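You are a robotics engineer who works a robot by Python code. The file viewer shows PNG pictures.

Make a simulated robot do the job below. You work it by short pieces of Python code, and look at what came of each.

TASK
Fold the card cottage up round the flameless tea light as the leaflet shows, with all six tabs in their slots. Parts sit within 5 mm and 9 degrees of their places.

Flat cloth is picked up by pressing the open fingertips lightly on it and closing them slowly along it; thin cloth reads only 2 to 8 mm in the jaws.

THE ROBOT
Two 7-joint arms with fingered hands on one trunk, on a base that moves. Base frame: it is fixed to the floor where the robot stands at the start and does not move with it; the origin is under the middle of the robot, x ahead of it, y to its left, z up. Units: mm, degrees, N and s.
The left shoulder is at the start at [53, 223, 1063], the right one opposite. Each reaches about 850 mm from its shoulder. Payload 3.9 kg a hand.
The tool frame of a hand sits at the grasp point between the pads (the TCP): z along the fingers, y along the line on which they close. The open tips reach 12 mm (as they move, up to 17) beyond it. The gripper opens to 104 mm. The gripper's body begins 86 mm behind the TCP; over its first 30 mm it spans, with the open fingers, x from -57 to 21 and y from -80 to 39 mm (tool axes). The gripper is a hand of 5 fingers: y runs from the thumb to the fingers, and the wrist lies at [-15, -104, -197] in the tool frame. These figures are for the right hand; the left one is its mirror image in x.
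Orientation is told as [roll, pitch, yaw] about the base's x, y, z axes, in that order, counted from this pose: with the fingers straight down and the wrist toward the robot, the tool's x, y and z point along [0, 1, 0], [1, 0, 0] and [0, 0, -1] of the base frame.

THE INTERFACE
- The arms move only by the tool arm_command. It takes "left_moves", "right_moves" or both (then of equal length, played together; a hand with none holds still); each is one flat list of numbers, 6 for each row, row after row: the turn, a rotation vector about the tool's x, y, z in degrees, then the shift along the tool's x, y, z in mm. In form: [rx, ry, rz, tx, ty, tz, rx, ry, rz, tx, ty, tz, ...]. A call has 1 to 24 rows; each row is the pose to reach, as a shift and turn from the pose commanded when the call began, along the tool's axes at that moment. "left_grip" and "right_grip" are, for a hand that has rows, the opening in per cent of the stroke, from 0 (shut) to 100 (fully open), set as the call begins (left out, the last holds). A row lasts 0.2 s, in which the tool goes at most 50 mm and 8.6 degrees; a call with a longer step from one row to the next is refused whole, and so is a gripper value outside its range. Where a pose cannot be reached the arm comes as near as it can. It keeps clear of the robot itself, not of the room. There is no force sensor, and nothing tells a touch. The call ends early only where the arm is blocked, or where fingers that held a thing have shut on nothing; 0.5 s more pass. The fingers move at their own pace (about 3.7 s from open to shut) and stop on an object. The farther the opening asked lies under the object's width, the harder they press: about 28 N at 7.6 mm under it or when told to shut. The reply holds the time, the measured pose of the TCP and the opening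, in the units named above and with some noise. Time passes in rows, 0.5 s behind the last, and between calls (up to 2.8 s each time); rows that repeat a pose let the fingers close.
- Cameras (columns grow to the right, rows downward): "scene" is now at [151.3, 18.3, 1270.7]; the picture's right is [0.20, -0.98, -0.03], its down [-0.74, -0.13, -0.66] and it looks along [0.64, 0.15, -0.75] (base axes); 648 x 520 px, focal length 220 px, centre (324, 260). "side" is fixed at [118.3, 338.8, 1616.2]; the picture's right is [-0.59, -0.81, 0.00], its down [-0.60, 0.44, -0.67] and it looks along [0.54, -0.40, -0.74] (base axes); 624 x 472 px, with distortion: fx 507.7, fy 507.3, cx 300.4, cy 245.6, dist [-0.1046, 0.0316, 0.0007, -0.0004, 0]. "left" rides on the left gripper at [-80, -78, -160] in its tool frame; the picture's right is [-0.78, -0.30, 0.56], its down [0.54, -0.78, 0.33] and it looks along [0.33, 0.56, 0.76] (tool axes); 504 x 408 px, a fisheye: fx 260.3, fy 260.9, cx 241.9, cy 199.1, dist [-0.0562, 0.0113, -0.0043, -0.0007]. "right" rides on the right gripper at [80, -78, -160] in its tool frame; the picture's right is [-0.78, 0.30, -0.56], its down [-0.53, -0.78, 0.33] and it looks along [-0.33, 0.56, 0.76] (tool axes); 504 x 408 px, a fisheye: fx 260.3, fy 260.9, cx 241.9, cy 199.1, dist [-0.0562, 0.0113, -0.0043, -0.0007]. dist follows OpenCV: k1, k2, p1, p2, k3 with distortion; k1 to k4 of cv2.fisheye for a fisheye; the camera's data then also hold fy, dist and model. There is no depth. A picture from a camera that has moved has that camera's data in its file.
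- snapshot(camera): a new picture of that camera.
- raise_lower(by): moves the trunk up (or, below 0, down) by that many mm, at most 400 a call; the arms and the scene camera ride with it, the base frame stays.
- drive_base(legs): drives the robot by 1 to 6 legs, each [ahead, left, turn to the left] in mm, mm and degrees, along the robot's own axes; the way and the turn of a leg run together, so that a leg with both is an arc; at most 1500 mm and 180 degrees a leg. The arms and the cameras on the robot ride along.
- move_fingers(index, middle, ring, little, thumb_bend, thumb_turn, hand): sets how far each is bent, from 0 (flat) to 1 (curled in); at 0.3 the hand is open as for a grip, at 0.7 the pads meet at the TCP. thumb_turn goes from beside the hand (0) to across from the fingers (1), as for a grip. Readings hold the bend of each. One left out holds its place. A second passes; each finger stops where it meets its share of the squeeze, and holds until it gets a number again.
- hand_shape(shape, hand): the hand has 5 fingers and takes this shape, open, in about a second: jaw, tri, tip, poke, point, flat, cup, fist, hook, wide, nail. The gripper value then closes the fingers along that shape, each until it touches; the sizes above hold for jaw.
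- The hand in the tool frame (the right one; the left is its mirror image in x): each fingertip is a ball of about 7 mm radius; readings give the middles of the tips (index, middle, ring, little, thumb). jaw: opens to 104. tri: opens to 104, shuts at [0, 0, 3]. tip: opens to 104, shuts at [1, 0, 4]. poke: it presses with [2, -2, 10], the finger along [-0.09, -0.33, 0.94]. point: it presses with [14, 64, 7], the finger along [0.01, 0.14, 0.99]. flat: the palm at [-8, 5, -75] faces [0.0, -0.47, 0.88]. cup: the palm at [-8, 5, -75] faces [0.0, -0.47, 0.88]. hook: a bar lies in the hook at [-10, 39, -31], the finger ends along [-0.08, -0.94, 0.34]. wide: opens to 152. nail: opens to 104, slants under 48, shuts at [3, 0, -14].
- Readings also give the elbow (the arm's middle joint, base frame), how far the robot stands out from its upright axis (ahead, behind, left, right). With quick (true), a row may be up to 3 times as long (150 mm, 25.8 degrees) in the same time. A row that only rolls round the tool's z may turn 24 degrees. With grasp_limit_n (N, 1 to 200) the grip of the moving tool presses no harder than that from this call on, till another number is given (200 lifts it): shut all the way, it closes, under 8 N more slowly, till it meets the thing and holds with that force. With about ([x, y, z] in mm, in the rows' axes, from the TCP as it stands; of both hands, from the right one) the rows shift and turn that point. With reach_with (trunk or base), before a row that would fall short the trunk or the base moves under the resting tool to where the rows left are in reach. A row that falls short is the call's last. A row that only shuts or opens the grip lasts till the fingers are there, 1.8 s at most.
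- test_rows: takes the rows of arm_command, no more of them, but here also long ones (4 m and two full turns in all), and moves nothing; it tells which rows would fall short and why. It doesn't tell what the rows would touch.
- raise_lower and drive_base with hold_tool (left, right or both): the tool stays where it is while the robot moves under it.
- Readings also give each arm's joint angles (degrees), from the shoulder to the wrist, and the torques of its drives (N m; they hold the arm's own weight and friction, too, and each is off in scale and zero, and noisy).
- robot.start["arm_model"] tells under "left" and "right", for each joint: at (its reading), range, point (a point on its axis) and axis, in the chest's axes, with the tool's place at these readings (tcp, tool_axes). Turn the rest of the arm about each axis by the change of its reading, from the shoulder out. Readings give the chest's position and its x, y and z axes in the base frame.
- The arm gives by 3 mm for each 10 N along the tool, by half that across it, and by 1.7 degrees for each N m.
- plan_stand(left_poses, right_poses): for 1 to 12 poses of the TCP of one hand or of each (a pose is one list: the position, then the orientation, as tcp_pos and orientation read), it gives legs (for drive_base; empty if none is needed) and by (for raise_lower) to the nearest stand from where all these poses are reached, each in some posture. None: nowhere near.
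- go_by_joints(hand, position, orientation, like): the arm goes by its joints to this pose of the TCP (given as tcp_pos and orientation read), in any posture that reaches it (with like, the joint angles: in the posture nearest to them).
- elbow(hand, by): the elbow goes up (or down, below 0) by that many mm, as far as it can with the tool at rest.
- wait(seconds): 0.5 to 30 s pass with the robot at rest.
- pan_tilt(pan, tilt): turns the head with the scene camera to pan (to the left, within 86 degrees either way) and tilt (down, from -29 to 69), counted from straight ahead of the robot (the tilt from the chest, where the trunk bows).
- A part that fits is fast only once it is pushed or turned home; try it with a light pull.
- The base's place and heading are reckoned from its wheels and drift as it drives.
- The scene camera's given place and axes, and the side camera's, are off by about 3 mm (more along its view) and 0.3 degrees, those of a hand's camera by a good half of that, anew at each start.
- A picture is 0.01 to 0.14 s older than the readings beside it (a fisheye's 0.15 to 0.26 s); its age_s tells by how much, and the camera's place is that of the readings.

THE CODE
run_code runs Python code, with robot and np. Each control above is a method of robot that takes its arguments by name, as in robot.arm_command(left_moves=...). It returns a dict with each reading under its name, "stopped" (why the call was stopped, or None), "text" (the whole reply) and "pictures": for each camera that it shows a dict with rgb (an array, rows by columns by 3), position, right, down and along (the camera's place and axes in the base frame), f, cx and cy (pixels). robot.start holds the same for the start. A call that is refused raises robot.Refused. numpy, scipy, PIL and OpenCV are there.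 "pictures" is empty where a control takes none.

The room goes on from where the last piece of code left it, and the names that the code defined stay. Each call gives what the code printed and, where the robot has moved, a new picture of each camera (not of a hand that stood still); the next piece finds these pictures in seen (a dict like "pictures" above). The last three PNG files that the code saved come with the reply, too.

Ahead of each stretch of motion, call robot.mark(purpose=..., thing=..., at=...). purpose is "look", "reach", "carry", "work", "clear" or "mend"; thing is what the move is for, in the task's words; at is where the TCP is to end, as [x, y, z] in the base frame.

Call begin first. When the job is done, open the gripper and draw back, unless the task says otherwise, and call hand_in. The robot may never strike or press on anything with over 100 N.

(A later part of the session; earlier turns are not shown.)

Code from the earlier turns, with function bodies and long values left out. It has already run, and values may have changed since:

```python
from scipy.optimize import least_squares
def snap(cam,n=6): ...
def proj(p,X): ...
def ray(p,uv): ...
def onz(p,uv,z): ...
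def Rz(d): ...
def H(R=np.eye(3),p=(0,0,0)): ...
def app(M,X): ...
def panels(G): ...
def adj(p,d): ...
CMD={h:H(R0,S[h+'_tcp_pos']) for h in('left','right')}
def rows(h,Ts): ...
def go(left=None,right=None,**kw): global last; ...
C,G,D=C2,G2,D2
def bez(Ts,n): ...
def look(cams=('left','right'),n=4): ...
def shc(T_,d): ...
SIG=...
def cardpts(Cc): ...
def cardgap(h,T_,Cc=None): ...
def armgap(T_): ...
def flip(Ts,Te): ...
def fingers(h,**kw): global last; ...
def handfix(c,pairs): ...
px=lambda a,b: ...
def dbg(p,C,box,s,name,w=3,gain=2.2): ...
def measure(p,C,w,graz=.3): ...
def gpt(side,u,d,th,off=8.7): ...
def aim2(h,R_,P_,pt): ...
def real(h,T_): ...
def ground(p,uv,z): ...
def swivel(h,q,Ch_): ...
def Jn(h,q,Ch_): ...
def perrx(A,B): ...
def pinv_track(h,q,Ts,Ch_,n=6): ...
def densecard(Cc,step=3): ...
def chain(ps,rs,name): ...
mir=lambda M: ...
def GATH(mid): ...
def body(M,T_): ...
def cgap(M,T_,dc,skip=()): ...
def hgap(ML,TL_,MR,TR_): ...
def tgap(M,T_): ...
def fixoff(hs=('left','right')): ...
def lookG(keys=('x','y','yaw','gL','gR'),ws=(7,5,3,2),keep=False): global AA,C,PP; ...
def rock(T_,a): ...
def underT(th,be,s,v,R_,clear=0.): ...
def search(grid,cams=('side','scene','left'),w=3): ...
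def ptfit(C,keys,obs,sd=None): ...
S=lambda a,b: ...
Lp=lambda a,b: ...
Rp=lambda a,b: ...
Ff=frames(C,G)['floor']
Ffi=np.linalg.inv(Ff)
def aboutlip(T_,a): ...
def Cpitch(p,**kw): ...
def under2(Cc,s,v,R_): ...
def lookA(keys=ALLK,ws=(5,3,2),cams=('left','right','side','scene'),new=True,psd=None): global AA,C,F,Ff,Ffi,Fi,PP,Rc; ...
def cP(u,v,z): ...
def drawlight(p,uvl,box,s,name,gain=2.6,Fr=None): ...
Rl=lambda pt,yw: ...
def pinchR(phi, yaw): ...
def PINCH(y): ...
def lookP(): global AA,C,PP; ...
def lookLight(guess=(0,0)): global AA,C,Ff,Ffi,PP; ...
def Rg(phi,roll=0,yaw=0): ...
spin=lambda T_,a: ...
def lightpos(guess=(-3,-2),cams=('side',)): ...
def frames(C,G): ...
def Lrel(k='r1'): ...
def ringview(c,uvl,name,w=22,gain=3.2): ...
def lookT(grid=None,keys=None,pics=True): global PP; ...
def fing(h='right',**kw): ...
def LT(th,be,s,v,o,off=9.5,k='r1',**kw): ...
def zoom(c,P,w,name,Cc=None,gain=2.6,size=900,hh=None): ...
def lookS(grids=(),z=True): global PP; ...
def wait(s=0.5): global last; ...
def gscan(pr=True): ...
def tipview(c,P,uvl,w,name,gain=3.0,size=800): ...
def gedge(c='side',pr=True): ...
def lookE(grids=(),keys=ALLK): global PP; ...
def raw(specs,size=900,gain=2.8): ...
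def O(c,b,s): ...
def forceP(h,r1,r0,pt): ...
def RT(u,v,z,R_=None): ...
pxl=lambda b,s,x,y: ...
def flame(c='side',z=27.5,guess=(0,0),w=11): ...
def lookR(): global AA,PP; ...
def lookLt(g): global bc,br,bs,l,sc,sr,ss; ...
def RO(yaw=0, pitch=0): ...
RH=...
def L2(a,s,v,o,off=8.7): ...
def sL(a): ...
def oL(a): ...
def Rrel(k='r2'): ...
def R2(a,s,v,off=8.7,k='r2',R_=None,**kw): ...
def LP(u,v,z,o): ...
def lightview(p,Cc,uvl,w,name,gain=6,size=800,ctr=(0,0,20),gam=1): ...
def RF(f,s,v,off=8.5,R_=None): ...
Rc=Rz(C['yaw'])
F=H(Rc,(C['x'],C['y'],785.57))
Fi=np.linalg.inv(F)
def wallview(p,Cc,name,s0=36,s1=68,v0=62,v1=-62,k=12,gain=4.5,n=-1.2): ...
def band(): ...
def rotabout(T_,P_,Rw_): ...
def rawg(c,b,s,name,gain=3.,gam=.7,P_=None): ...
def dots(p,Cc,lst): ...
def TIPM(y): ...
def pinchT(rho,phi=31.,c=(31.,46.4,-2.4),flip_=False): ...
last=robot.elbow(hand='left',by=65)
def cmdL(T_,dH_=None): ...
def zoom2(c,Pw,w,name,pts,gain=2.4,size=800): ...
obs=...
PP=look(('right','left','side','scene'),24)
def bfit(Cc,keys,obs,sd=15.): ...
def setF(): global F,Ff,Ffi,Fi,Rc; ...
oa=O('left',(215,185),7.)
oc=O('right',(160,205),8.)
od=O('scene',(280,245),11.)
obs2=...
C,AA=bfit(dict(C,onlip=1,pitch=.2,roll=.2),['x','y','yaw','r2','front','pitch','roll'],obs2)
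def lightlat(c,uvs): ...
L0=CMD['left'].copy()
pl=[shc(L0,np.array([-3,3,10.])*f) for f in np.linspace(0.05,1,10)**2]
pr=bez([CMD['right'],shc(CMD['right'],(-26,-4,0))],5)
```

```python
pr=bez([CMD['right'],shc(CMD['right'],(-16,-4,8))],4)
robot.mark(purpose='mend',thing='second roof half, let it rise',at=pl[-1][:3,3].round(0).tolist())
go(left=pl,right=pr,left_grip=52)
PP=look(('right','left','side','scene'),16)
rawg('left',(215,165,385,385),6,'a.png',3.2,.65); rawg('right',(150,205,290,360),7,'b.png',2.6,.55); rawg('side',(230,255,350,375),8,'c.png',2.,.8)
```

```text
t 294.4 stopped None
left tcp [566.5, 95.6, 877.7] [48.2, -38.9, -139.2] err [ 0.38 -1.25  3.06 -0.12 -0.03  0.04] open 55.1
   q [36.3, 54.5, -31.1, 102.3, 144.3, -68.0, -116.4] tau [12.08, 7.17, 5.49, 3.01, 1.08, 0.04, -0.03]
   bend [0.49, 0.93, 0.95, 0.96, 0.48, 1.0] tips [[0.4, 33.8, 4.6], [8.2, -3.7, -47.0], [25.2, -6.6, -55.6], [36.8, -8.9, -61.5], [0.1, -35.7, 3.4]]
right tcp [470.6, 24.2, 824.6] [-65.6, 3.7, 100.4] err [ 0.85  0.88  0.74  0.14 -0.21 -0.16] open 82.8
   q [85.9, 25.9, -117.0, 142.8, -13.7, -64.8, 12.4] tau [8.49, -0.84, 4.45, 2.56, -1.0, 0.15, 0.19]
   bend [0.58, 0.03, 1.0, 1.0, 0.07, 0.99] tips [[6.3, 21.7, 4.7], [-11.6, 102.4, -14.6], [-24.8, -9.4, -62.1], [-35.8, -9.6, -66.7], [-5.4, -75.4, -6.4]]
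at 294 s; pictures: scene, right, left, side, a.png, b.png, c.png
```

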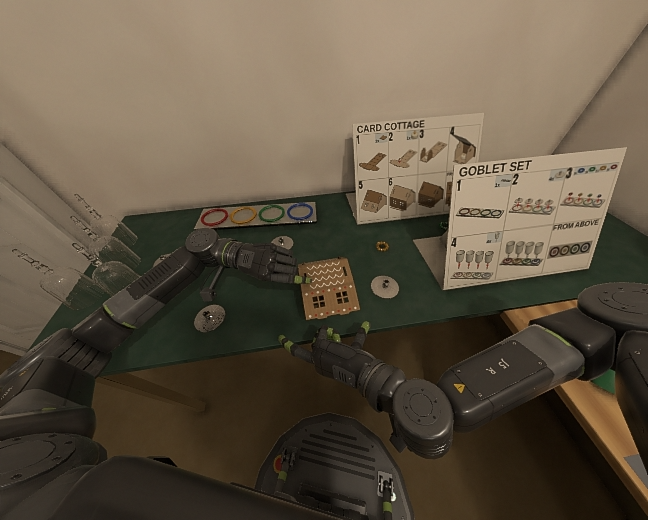

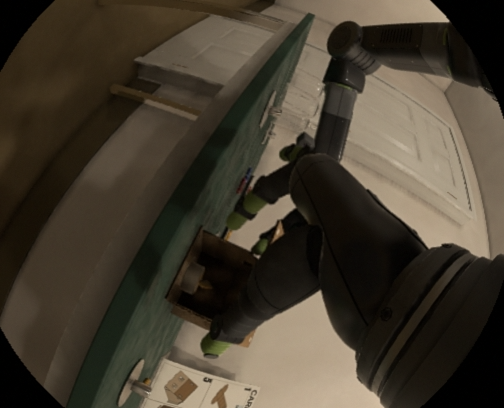

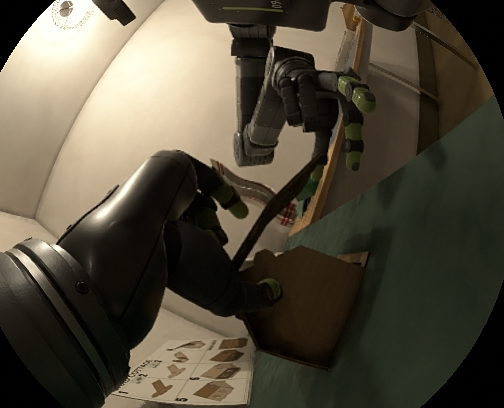

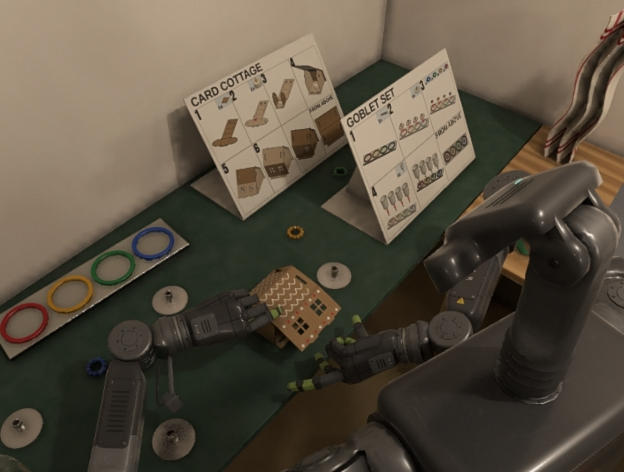

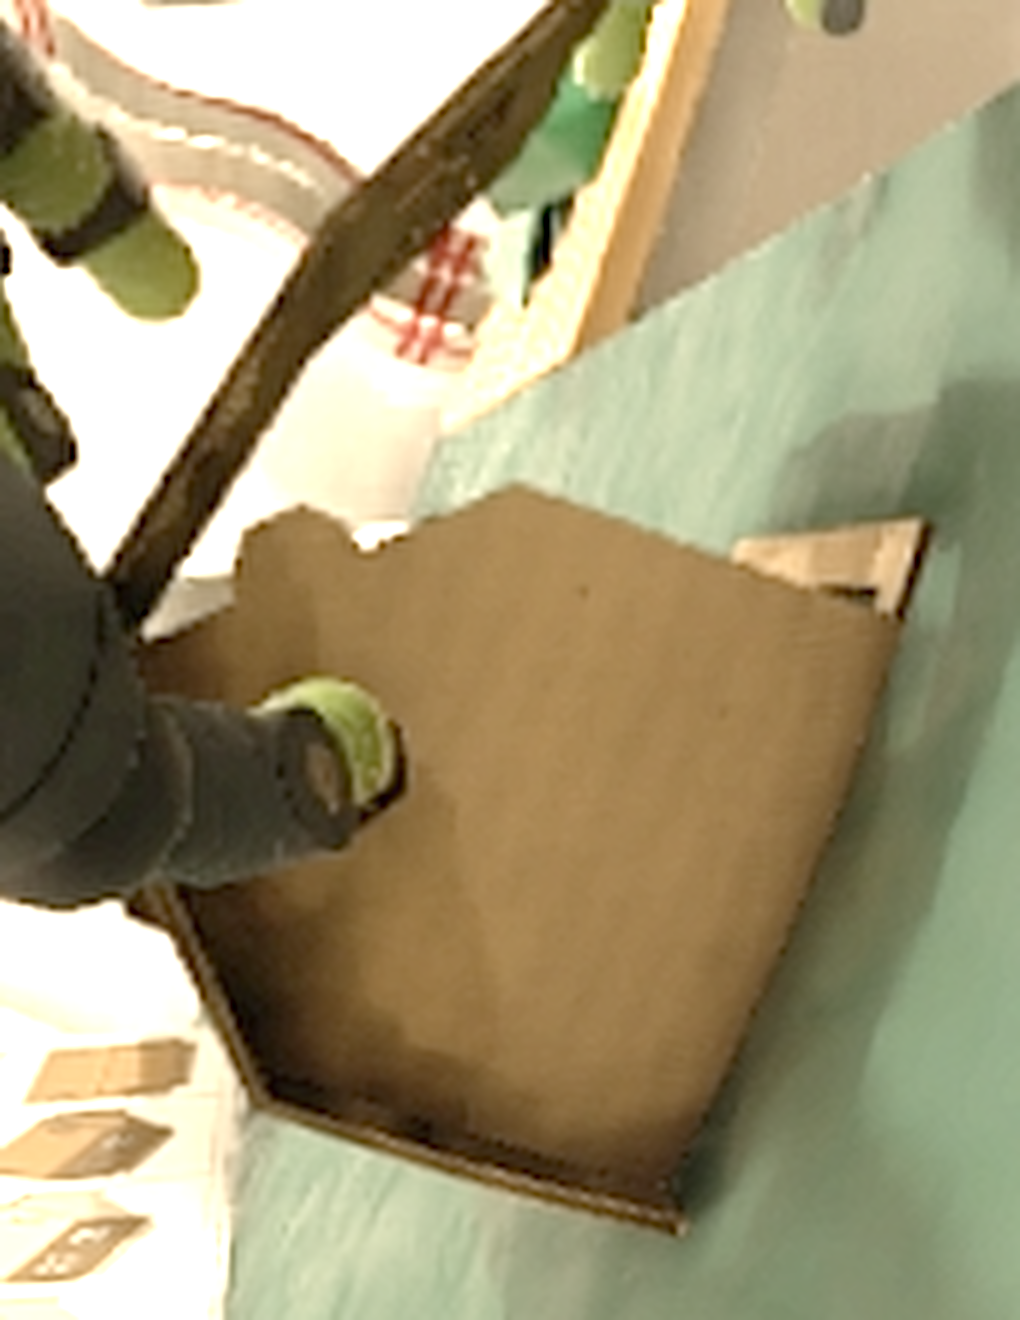

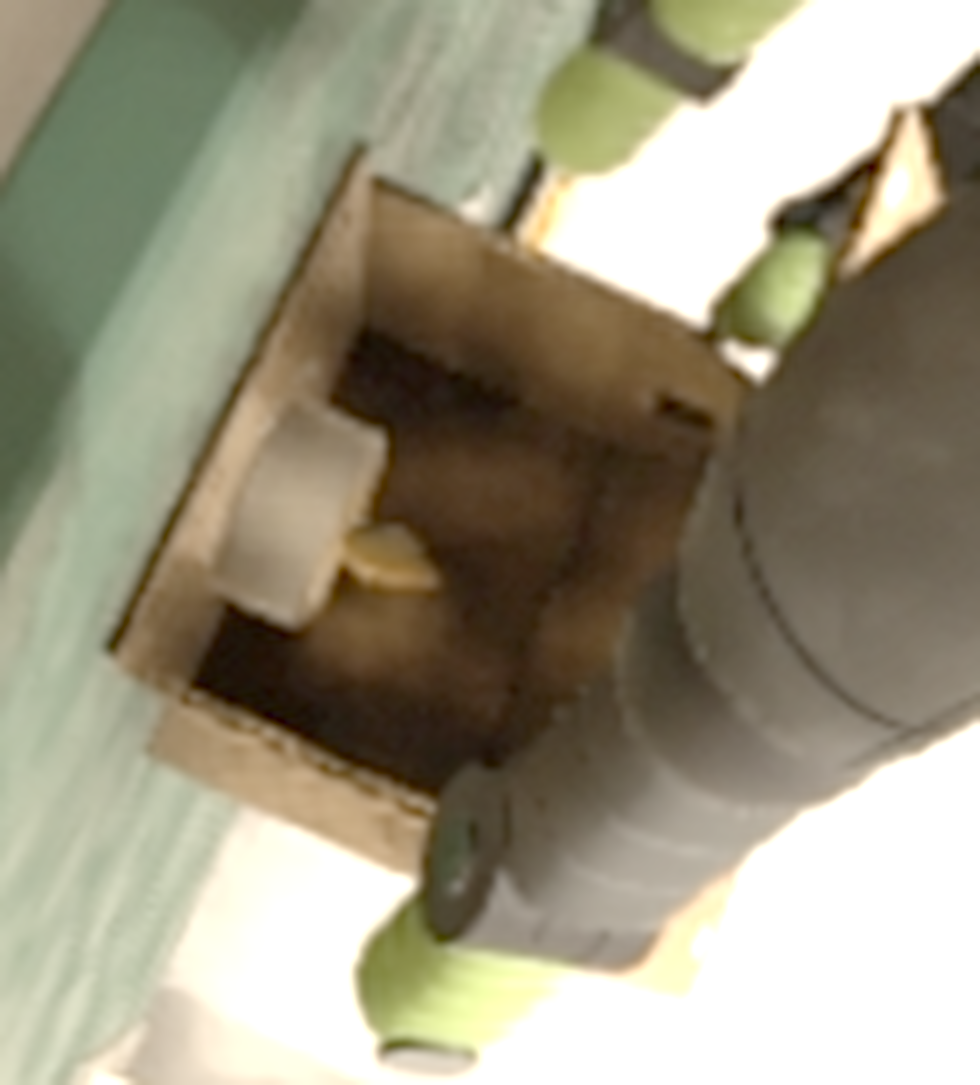

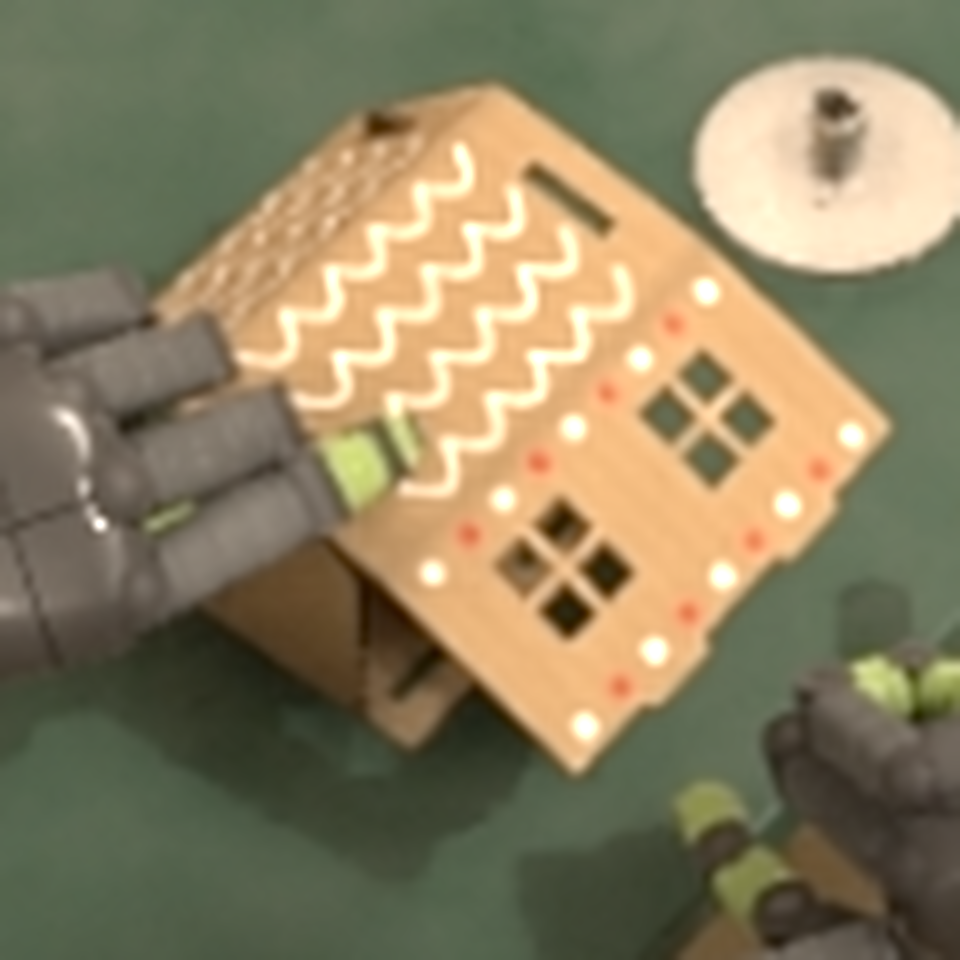

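```python
oa=O('left',(215,165),6.); oc=O('right',(150,205),7.); ob=O('side',(230,255),8.)
obs=[oa('back',(0,57.5,0),683,1225),oa('back',(60,57.5,0),260,1098),oa('floor',(-42.6,45,59),515,483),oa('floor',(-42.6,45,1),900,620),oa('floor',(-56.5,44.2,1),925,519),oa('floor',(-56.5,-44.2,1),738,540),
 oc('floor',(-56.5,44.2,0),362,143),oc('floor',(-56.5,-44.2,0),110,650),oc('back',(0,-57.5,0),148,750),oc('floor',(-42.6,44.2,1),375,176),
 ob('floor',(-56.5,44.2,1),412,752),ob('r2',(0,-57.5,-1),497,82),ob('r2',(18.6,-44.2,-1.2),527,168),ob('r2',(43.6,-44.2,-1.2),612,227),ob('front',(52.8,48.3,-1.2),585,726),ob('front',(52.8,-48.3,-1.2),851,435),ob('front',(6.8,48.3,-1.2),432,572),ob('front',(6.8,-48.3,-1.2),706,291)]
C,A2=bfit(dict(C,onlip=0,pitch=0.,roll=0.,r2=52.),['x','y','yaw','r2','front'],obs); AA.update(A2); AA['scene']=adj(PP['scene'],D['scene']); setF(); Lrel('r2')
print('cam',app(Ffi,np.array(AA['right']['position'])))
def lightfit(c,sil,tip=None,r=18.5):
    p=AA[c]; o=app(Ffi,np.array(p['position'])); rows_=[];rhs=[]
    for uv,sg in sil+([(tip,0)] if tip is not None else []):
        d=Ffi[:3,:3]@(np.array(ray(p,uv)) if np.ndim(ray(p,uv))==1 else ray(p,uv)[1]); n=np.array([-d[1],d[0]]); n/=np.linalg.norm(n); print('  n',n.round(3),'offset',round(o[:2]@n-sg*r,2))
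lightfit('right',[(oc('',0,357,415)[3],1),(oc('',0,255,617)[3],-1)],oc('',0,443,583)[3])
lightview(AA['right'],C,(0,-4),36,'a.png',gain=4.5,ctr=(-10,0,12)); lightview(AA['side'],C,(0,-4),18,'b.png',gain=4,ctr=(-10,0,12)); lightview(AA['scene'],C,(0,-4),18,'c.png',gain=4,ctr=(-10,0,12))
```

```text
{'x': 602.5, 'y': 48.9, 'yaw': 15.1, 'r2': 54.6, 'front': 15.6} [-0.1 -0.6 -0.   0.7  0.4 -0.5 -0.7 -0.5 -0.2  0.4  0.6  0.4  0.4 -0.3  0.2 -0.3  0.2  0.7 -0.8 -0.1  0.4 -0.2  0.2  0.4 -0.4 -0.2 -0.4  0.4 -0.2 -0.2 -0.
 -0.1 -0.1 -0.1  0.  -0.1]
L tips in r2 [[49.4, 40.6, -18.1], [13.8, 94.1, -20.1], [-2.6, 95.6, -30.1], [8.3, 65.0, 32.4]]
cam [-320.98  -52.42   41.9 ]
  n [-0.21  0.98] offset -2.76
  n [-0.08  1.  ] offset -7.05
  n [-0.14  0.99] offset -5.53
at 294 s; pictures: a.png, b.png, c.png
```

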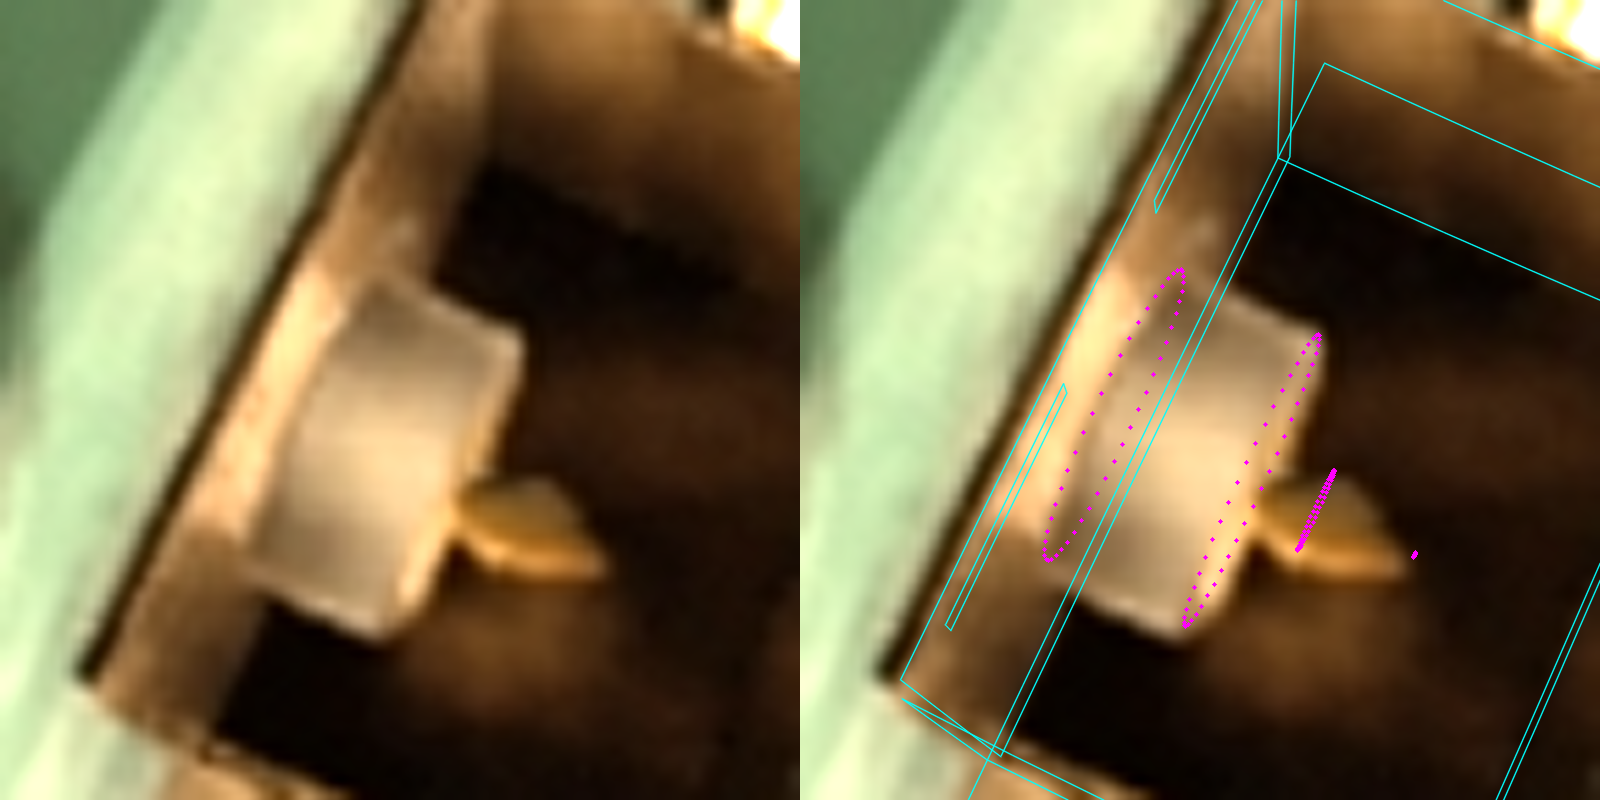

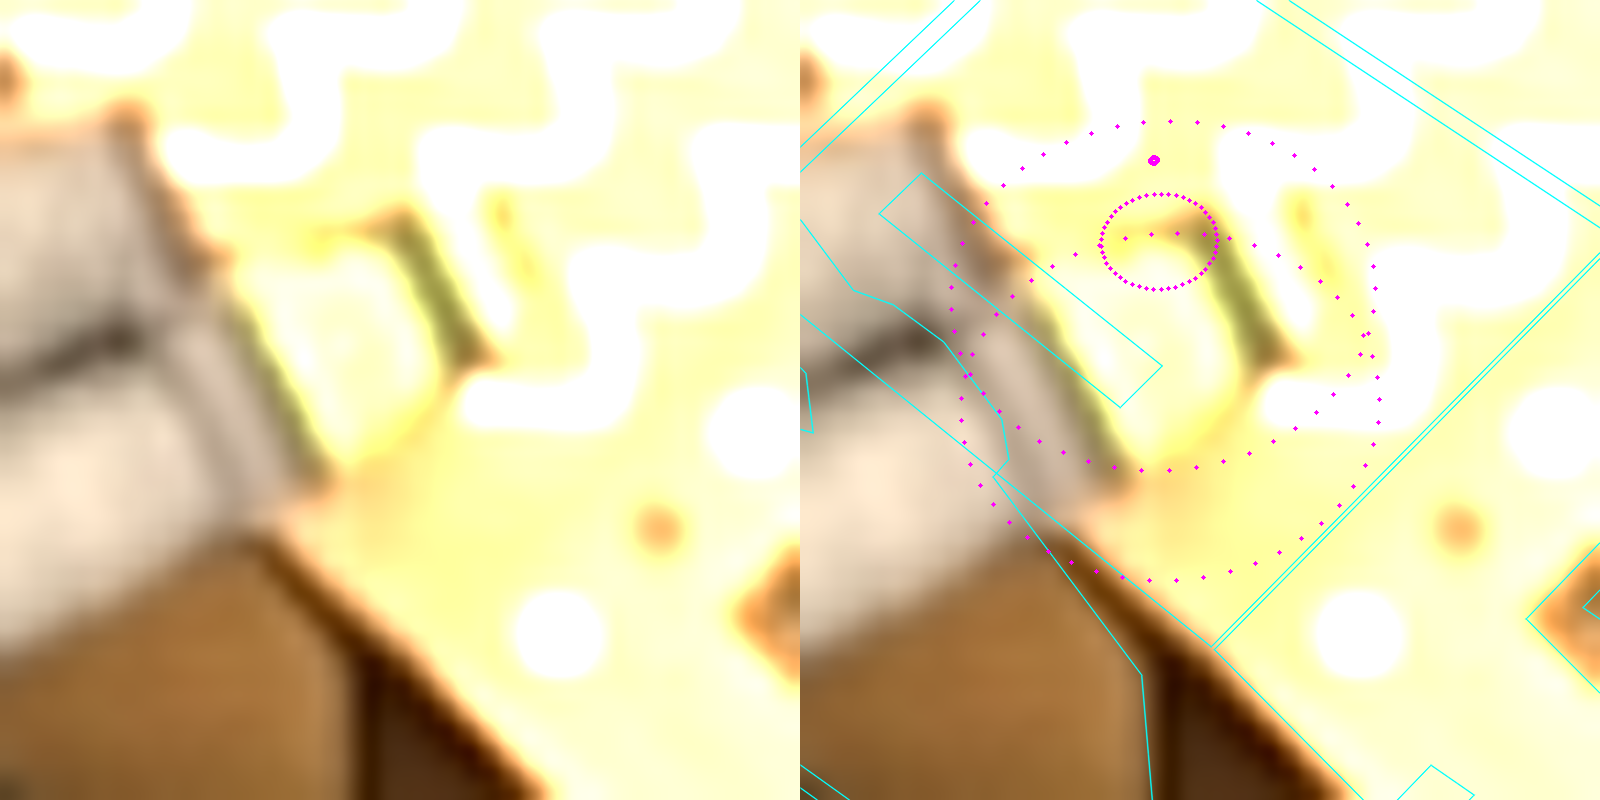

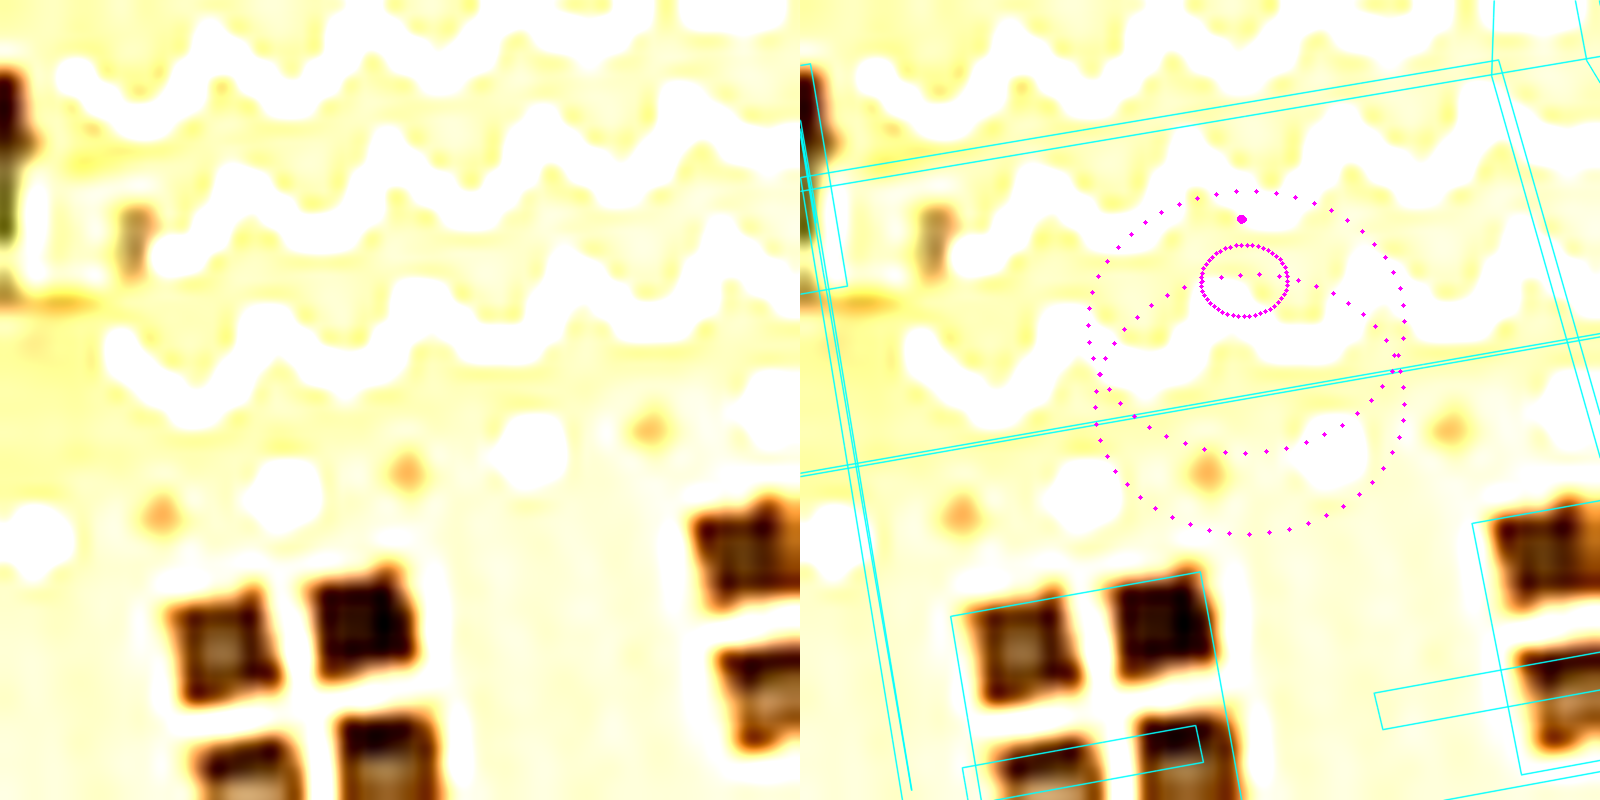

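```python
import inspect
lookR()
for c,n in (('side','a'),('right','b'),('left','c')):
    a=PP[c]['rgb']; print(c,a.shape)
    rawg(c,(0,0,a.shape[1],a.shape[0]),2,n+'.png',gain=1.6,gam=.7)
print(last['time']); print({k:last[k] for k in last if 'finger' in k or 'bend' in k})
```

```text
side (472, 624, 3)
right (408, 504, 3)
left (408, 504, 3)
294.4
{'left_bend': [0.49, 0.93, 0.95, 0.96, 0.48, 1.0], 'left_fingertips': [[0.4, 33.8, 4.6], [8.2, -3.7, -47.0], [25.2, -6.6, -55.6], [36.8, -8.9, -61.5], [0.1, -35.7, 3.4]], 'right_bend': [0.58, 0.03, 1.0, 1.0, 0.07, 0.99], 'right_fingertips': [[6.3, 21.7, 4.7], [-11.6, 102.4, -14.6], [-24.8, -9.4, -62.1], [-35.8, -9.6, -66.7], [-5.4, -75.4, -6.4]]}
at 294 s; pictures: a.png, b.png, c.png
```

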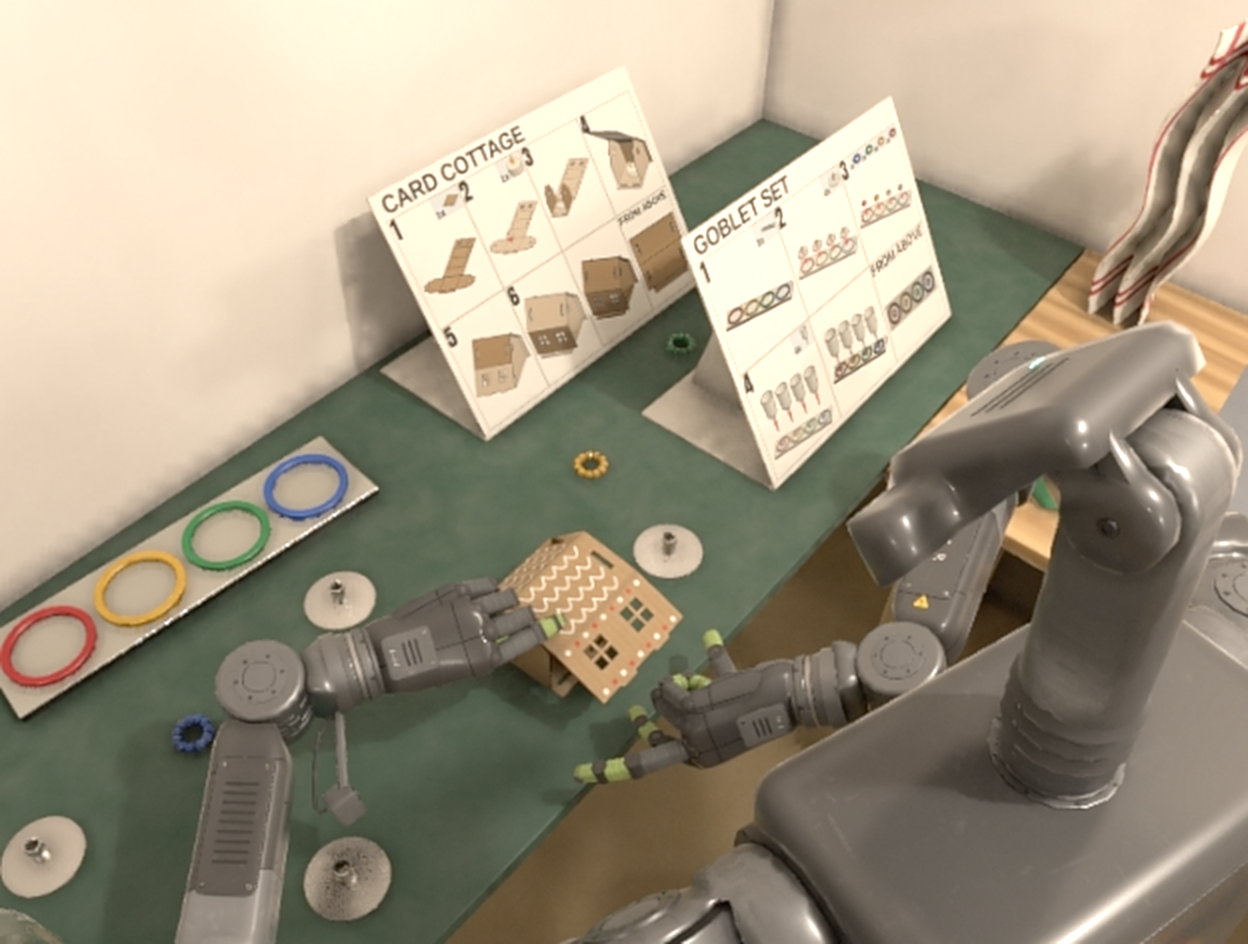

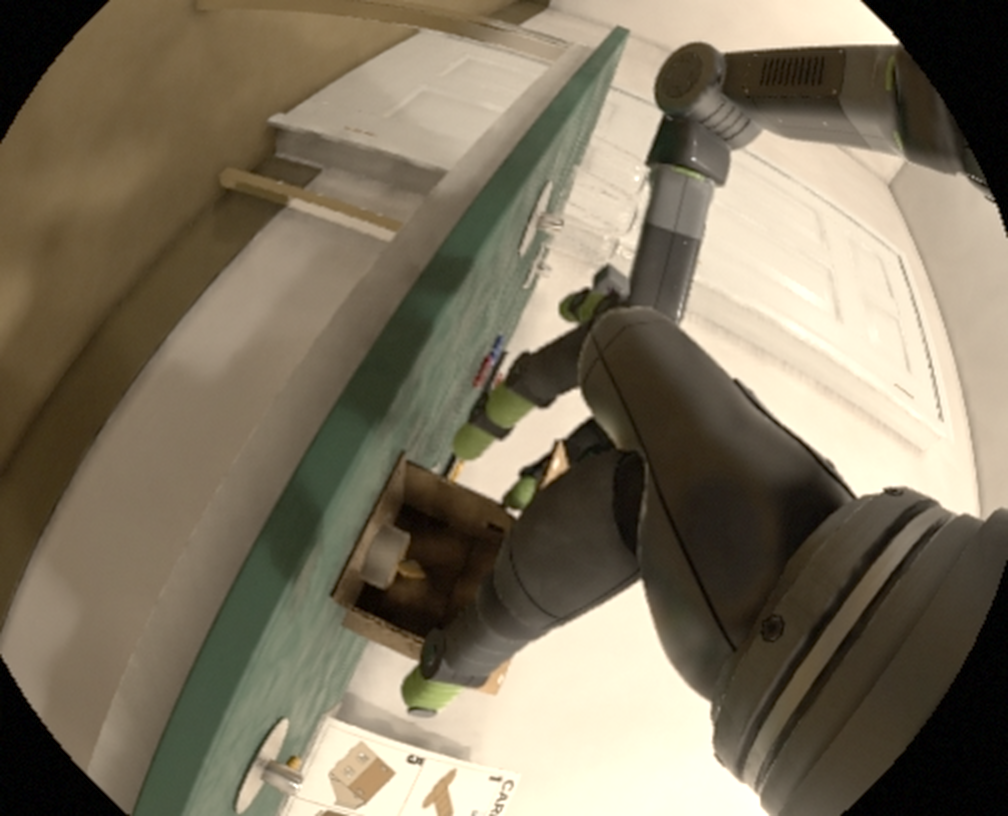

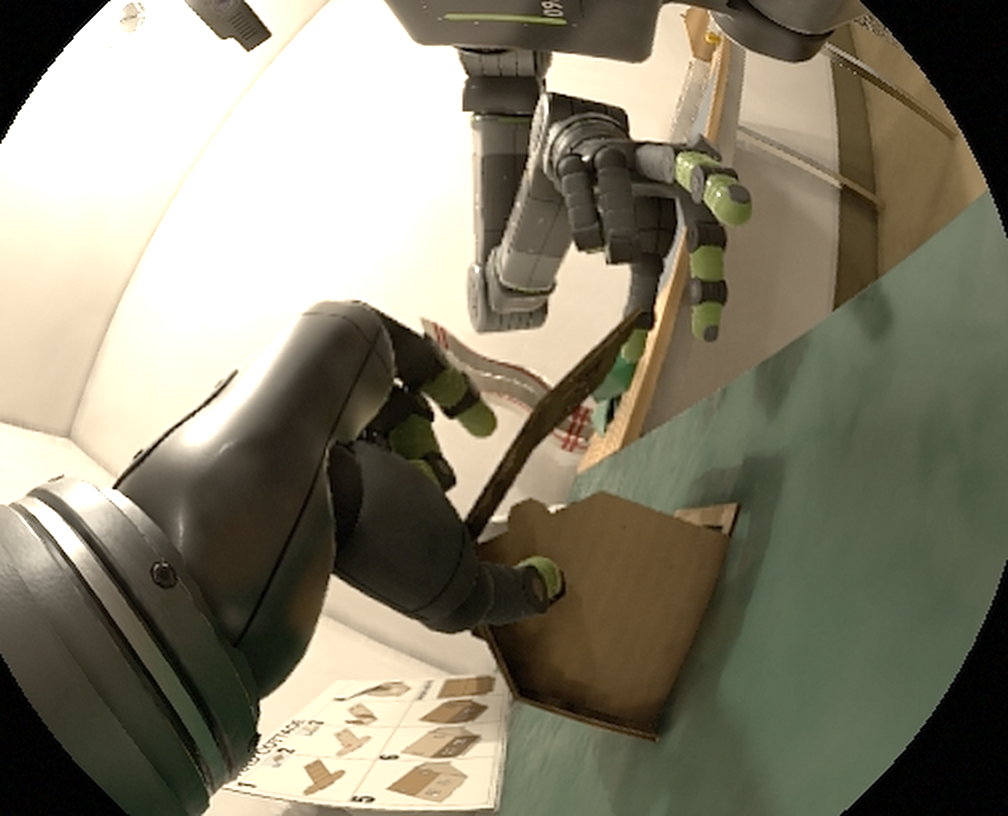

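```python
PP['right']=snap('right',12); AA['right']=adj(PP['right'],D['right'])
b=(155,220,275,340); rawg('right',b,9,'a.png',gain=3,gam=.6)
print(app(Fi,np.array(AA['right']['position'])), app(Fi,np.array(AA['left']['position'])))
print(G)
```

```text
[-319.92  -53.2    42.64] [-15.41 249.6   82.7 ]
{'a': 44.0, 'b': 44.2, 'hw': 60.0, 'rl': 62.3, 'sw': np.float64(57.57707422613563), 'lip': np.float64(56.552604866521975), 'gw': np.float64(42.58657632757678), 'ap': np.float64(101.58731724645344), 'fl': 58.6, 't': 2.4, 'hh': 65.3}
at 294 s; pictures: a.png
```

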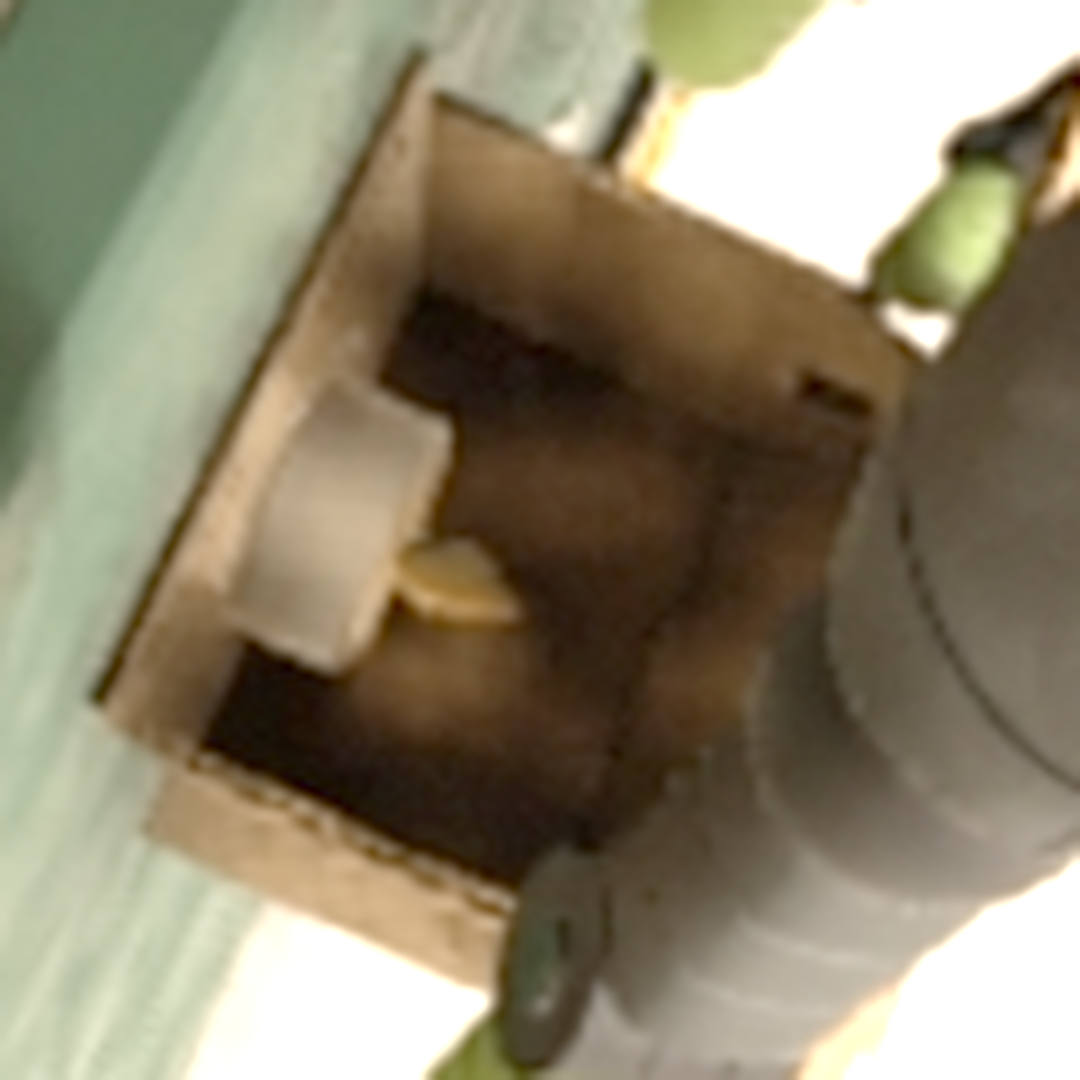

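```python
o=O('right',b,9)
obs=[o('floor',(-56.5,44.2,0),419,50),o('floor',(-56.5,-44.2,0),93,699),
     o('floor',(44-1.2,44.2-1.2,1.2),423,287)]
Fr=frames(C,G)
def pp(c,k,X,b,s): return ((proj(AA[c],app(Fr[k],X))-b[:2]+.5)*s-.5).round(0)
for k,X in [('floor',(-56.5,44.2,0)),('floor',(-56.5,-44.2,0)),('floor',(42.8,43,1.2)),('floor',(-42.6,44.2,0)),('floor',(-42.6,-44.2,0)),('floor',(-42.6,44.2,59)),('back',(0,-57.5,0)),('back',(60,43,1.2))]: print(k,X,pp('right',k,X,b,9))
lightview(AA['right'],C,(0,-5),60,'a.png',gain=3.5,size=900)
print(panels(G))
```

```text
floor (-56.5, 44.2, 0) [420.  37.]
floor (-56.5, -44.2, 0) [ 94. 691.]
floor (42.8, 43, 1.2) [417. 278.]
floor (-42.6, 44.2, 0) [419.  78.]
floor (-42.6, -44.2, 0) [109. 703.]
floor (-42.6, 44.2, 59) [847. 269.]
back (0, -57.5, 0) [144. 831.]
back (60, 43, 1.2) [754. 427.]
{'floor': ([(np.float64(-56.552604866521975), -44.2), (44.0, -44.2), (44.0, 44.2), (np.float64(-56.552604866521975), 44.2)], [0, 0, 0, 1], [[(-46.4, 10.3), (-41.6, 10.3), (-41.6, 37), (-46.4, 37)], [(-46.4, -37), (-41.6, -37), (-41.6, -10.3), (-46.4, -10.3)]]), 'gL': ([(0, np.float64(-42.58657632757678)), (np.float64(59.00074091887666), np.float64(-42.58657632757678)), (np.float64(73.72838146894392), np.float64(-27.858935777509508)), (np.float64(78.11244351230052), np.float64(-29.838834764831844)), (np.float64(83.41574437119964), np.float64(-29.48528137423857)), (np.float64(89.072598620692), np.float64(-23.828427124746188)), (np.float64(89.42615201128528), np.float64(-18.525126265847085)), (np.float64(87.44625302396295), np.float64(-14.14106422249049)), (np.float64(101.58731724645344), 0), (np.float64(87.44625302396295), np.float64(14.14106422249049)), (np.float64(89.42615201128528), np.float64(18.525126265847085)), (np.float64(89.072598620692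), np.float64(23.828427124746188)), (np.float64(83.41574437119964), np.float64(29.48528137423857)), (np.float64(78.11244351230052), np.float64(29.838834764831844)), (np.float64(73.72838146894392), np.float64(27.858935777509508)), (np.float64(59.00074091887666), np.float64(42.58657632757678)), (0, np.float64(42.58657632757678))], [1, 1, 1, 1, 1, 1, 1, 1, 1, 1, 1, 1, 1, 1, 1, 1, 0], [[(np.float64(73.89999999999999), np.float64(0.0)), (np.float64(69.6), np.float64(7.447818472546172)), (np.float64(61.0), np.float64(7.447818472546173)), (np.float64(56.699999999999996), np.float64(1.0531962472667237e-15)), (np.float64(60.99999999999999), np.float64(-7.44781847254617)), (np.float64(69.6), np.float64(-7.447818472546172))]]), 'gR': ([(0, np.float64(-42.58657632757678)), (np.float64(59.00074091887666), np.float64(-42.58657632757678)), (np.float64(73.72838146894392), np.float64(-27.858935777509508)), (np.float64(78.11244351230052), np.float64(-29.838834764831844)), (np.float64(83.41574437119964), np.float64(-29.48528137423857)), (np.float64(89.072598620692), np.float64(-23.828427124746188)), (np.float64(89.42615201128528), np.float64(-18.525126265847085)), (np.float64(87.44625302396295), np.float64(-14.14106422249049)), (np.float64(101.58731724645344), 0), (np.float64(87.44625302396295), np.float64(14.14106422249049)), (np.float64(89.42615201128528), np.float64(18.525126265847085)), (np.float64(89.072598620692), np.float64(23.828427124746188)), (np.float64(83.41574437119964), np.float64(29.48528137423857)), (np.float64(78.11244351230052), np.float64(29.838834764831844)), (np.float64(73.72838146894392), np.float64(27.858935777509508)), (np.float64(59.00074091887666), np.float64(42.58657632757678)), (0, np.float64(42.58657632757678))], [1, 1, 1, 1, 1, 1, 1, 1, 1, 1, 1, 1, 1, 1, 1, 1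, 0], [[(np.float64(73.89999999999999), np.float64(0.0)), (np.float64(69.6), np.float64(7.447818472546172)), (np.float64(61.0), np.float64(7.447818472546173)), (np.float64(56.699999999999996), np.float64(1.0531962472667237e-15)), (np.float64(60.99999999999999), np.float64(-7.44781847254617)), (np.float64(69.6), np.float64(-7.447818472546172))]]), 'back': ([(0, np.float64(-57.57707422613563)), (60.0, np.float64(-57.57707422613563)), (60.0, np.float64(57.57707422613563)), (0, np.float64(57.57707422613563))], [1, 0, 1, 0], []), 'r1': ([(0, np.float64(-57.57707422613563)), (62.3, np.float64(-57.57707422613563)), (62.3, np.float64(57.57707422613563)), (0, np.float64(57.57707422613563))], [1, 0, 1, 0], [[(18.65, 41.7), (43.65, 41.7), (43.65, 46.7), (18.65, 46.7)], [(18.65, -46.7), (43.65, -46.7), (43.65, -41.7), (18.65, -41.7)]]), 'r2': ([(0, np.float64(-57.57707422613563)), (62.3, np.float64(-57.57707422613563)), (62.3, np.float64(57.57707422613563)), (0, np.float64(57.57707422613563))], [1, 0, 1, 0], [[(18.65, 41.7), (43.65, 41.7), (43.65, 46.7), (18.65, 46.7)], [(18.65, -46.7), (43.65, -46.7), (43.65, -41.7), (18.65, -41.7)]]), 'front': ([(0, np.float64(-57.57707422613563)), (58.6, np.float64(-57.57707422613563)), (58.6, -34.5), (61.300000000000004, -31), (61.300000000000004, -16), (58.6, -12.5), (58.6, 12.5), (61.300000000000004, 16), (61.300000000000004, 31), (58.6, 34.5), (58.6, np.float64(57.57707422613563)), (0, np.float64(57.57707422613563))], [1, 1, 1, 1, 1, 1, 1, 1, 1, 1, 1, 0], [[(15.5, 13.2), (39.5, 13.2), (39.5, 37.2), (15.5, 37.2)], [(15.5, -37.2), (39.5, -37.2), (39.5, -13.2), (15.5, -13.2)]])}
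at 294 s; pictures: a.png
```

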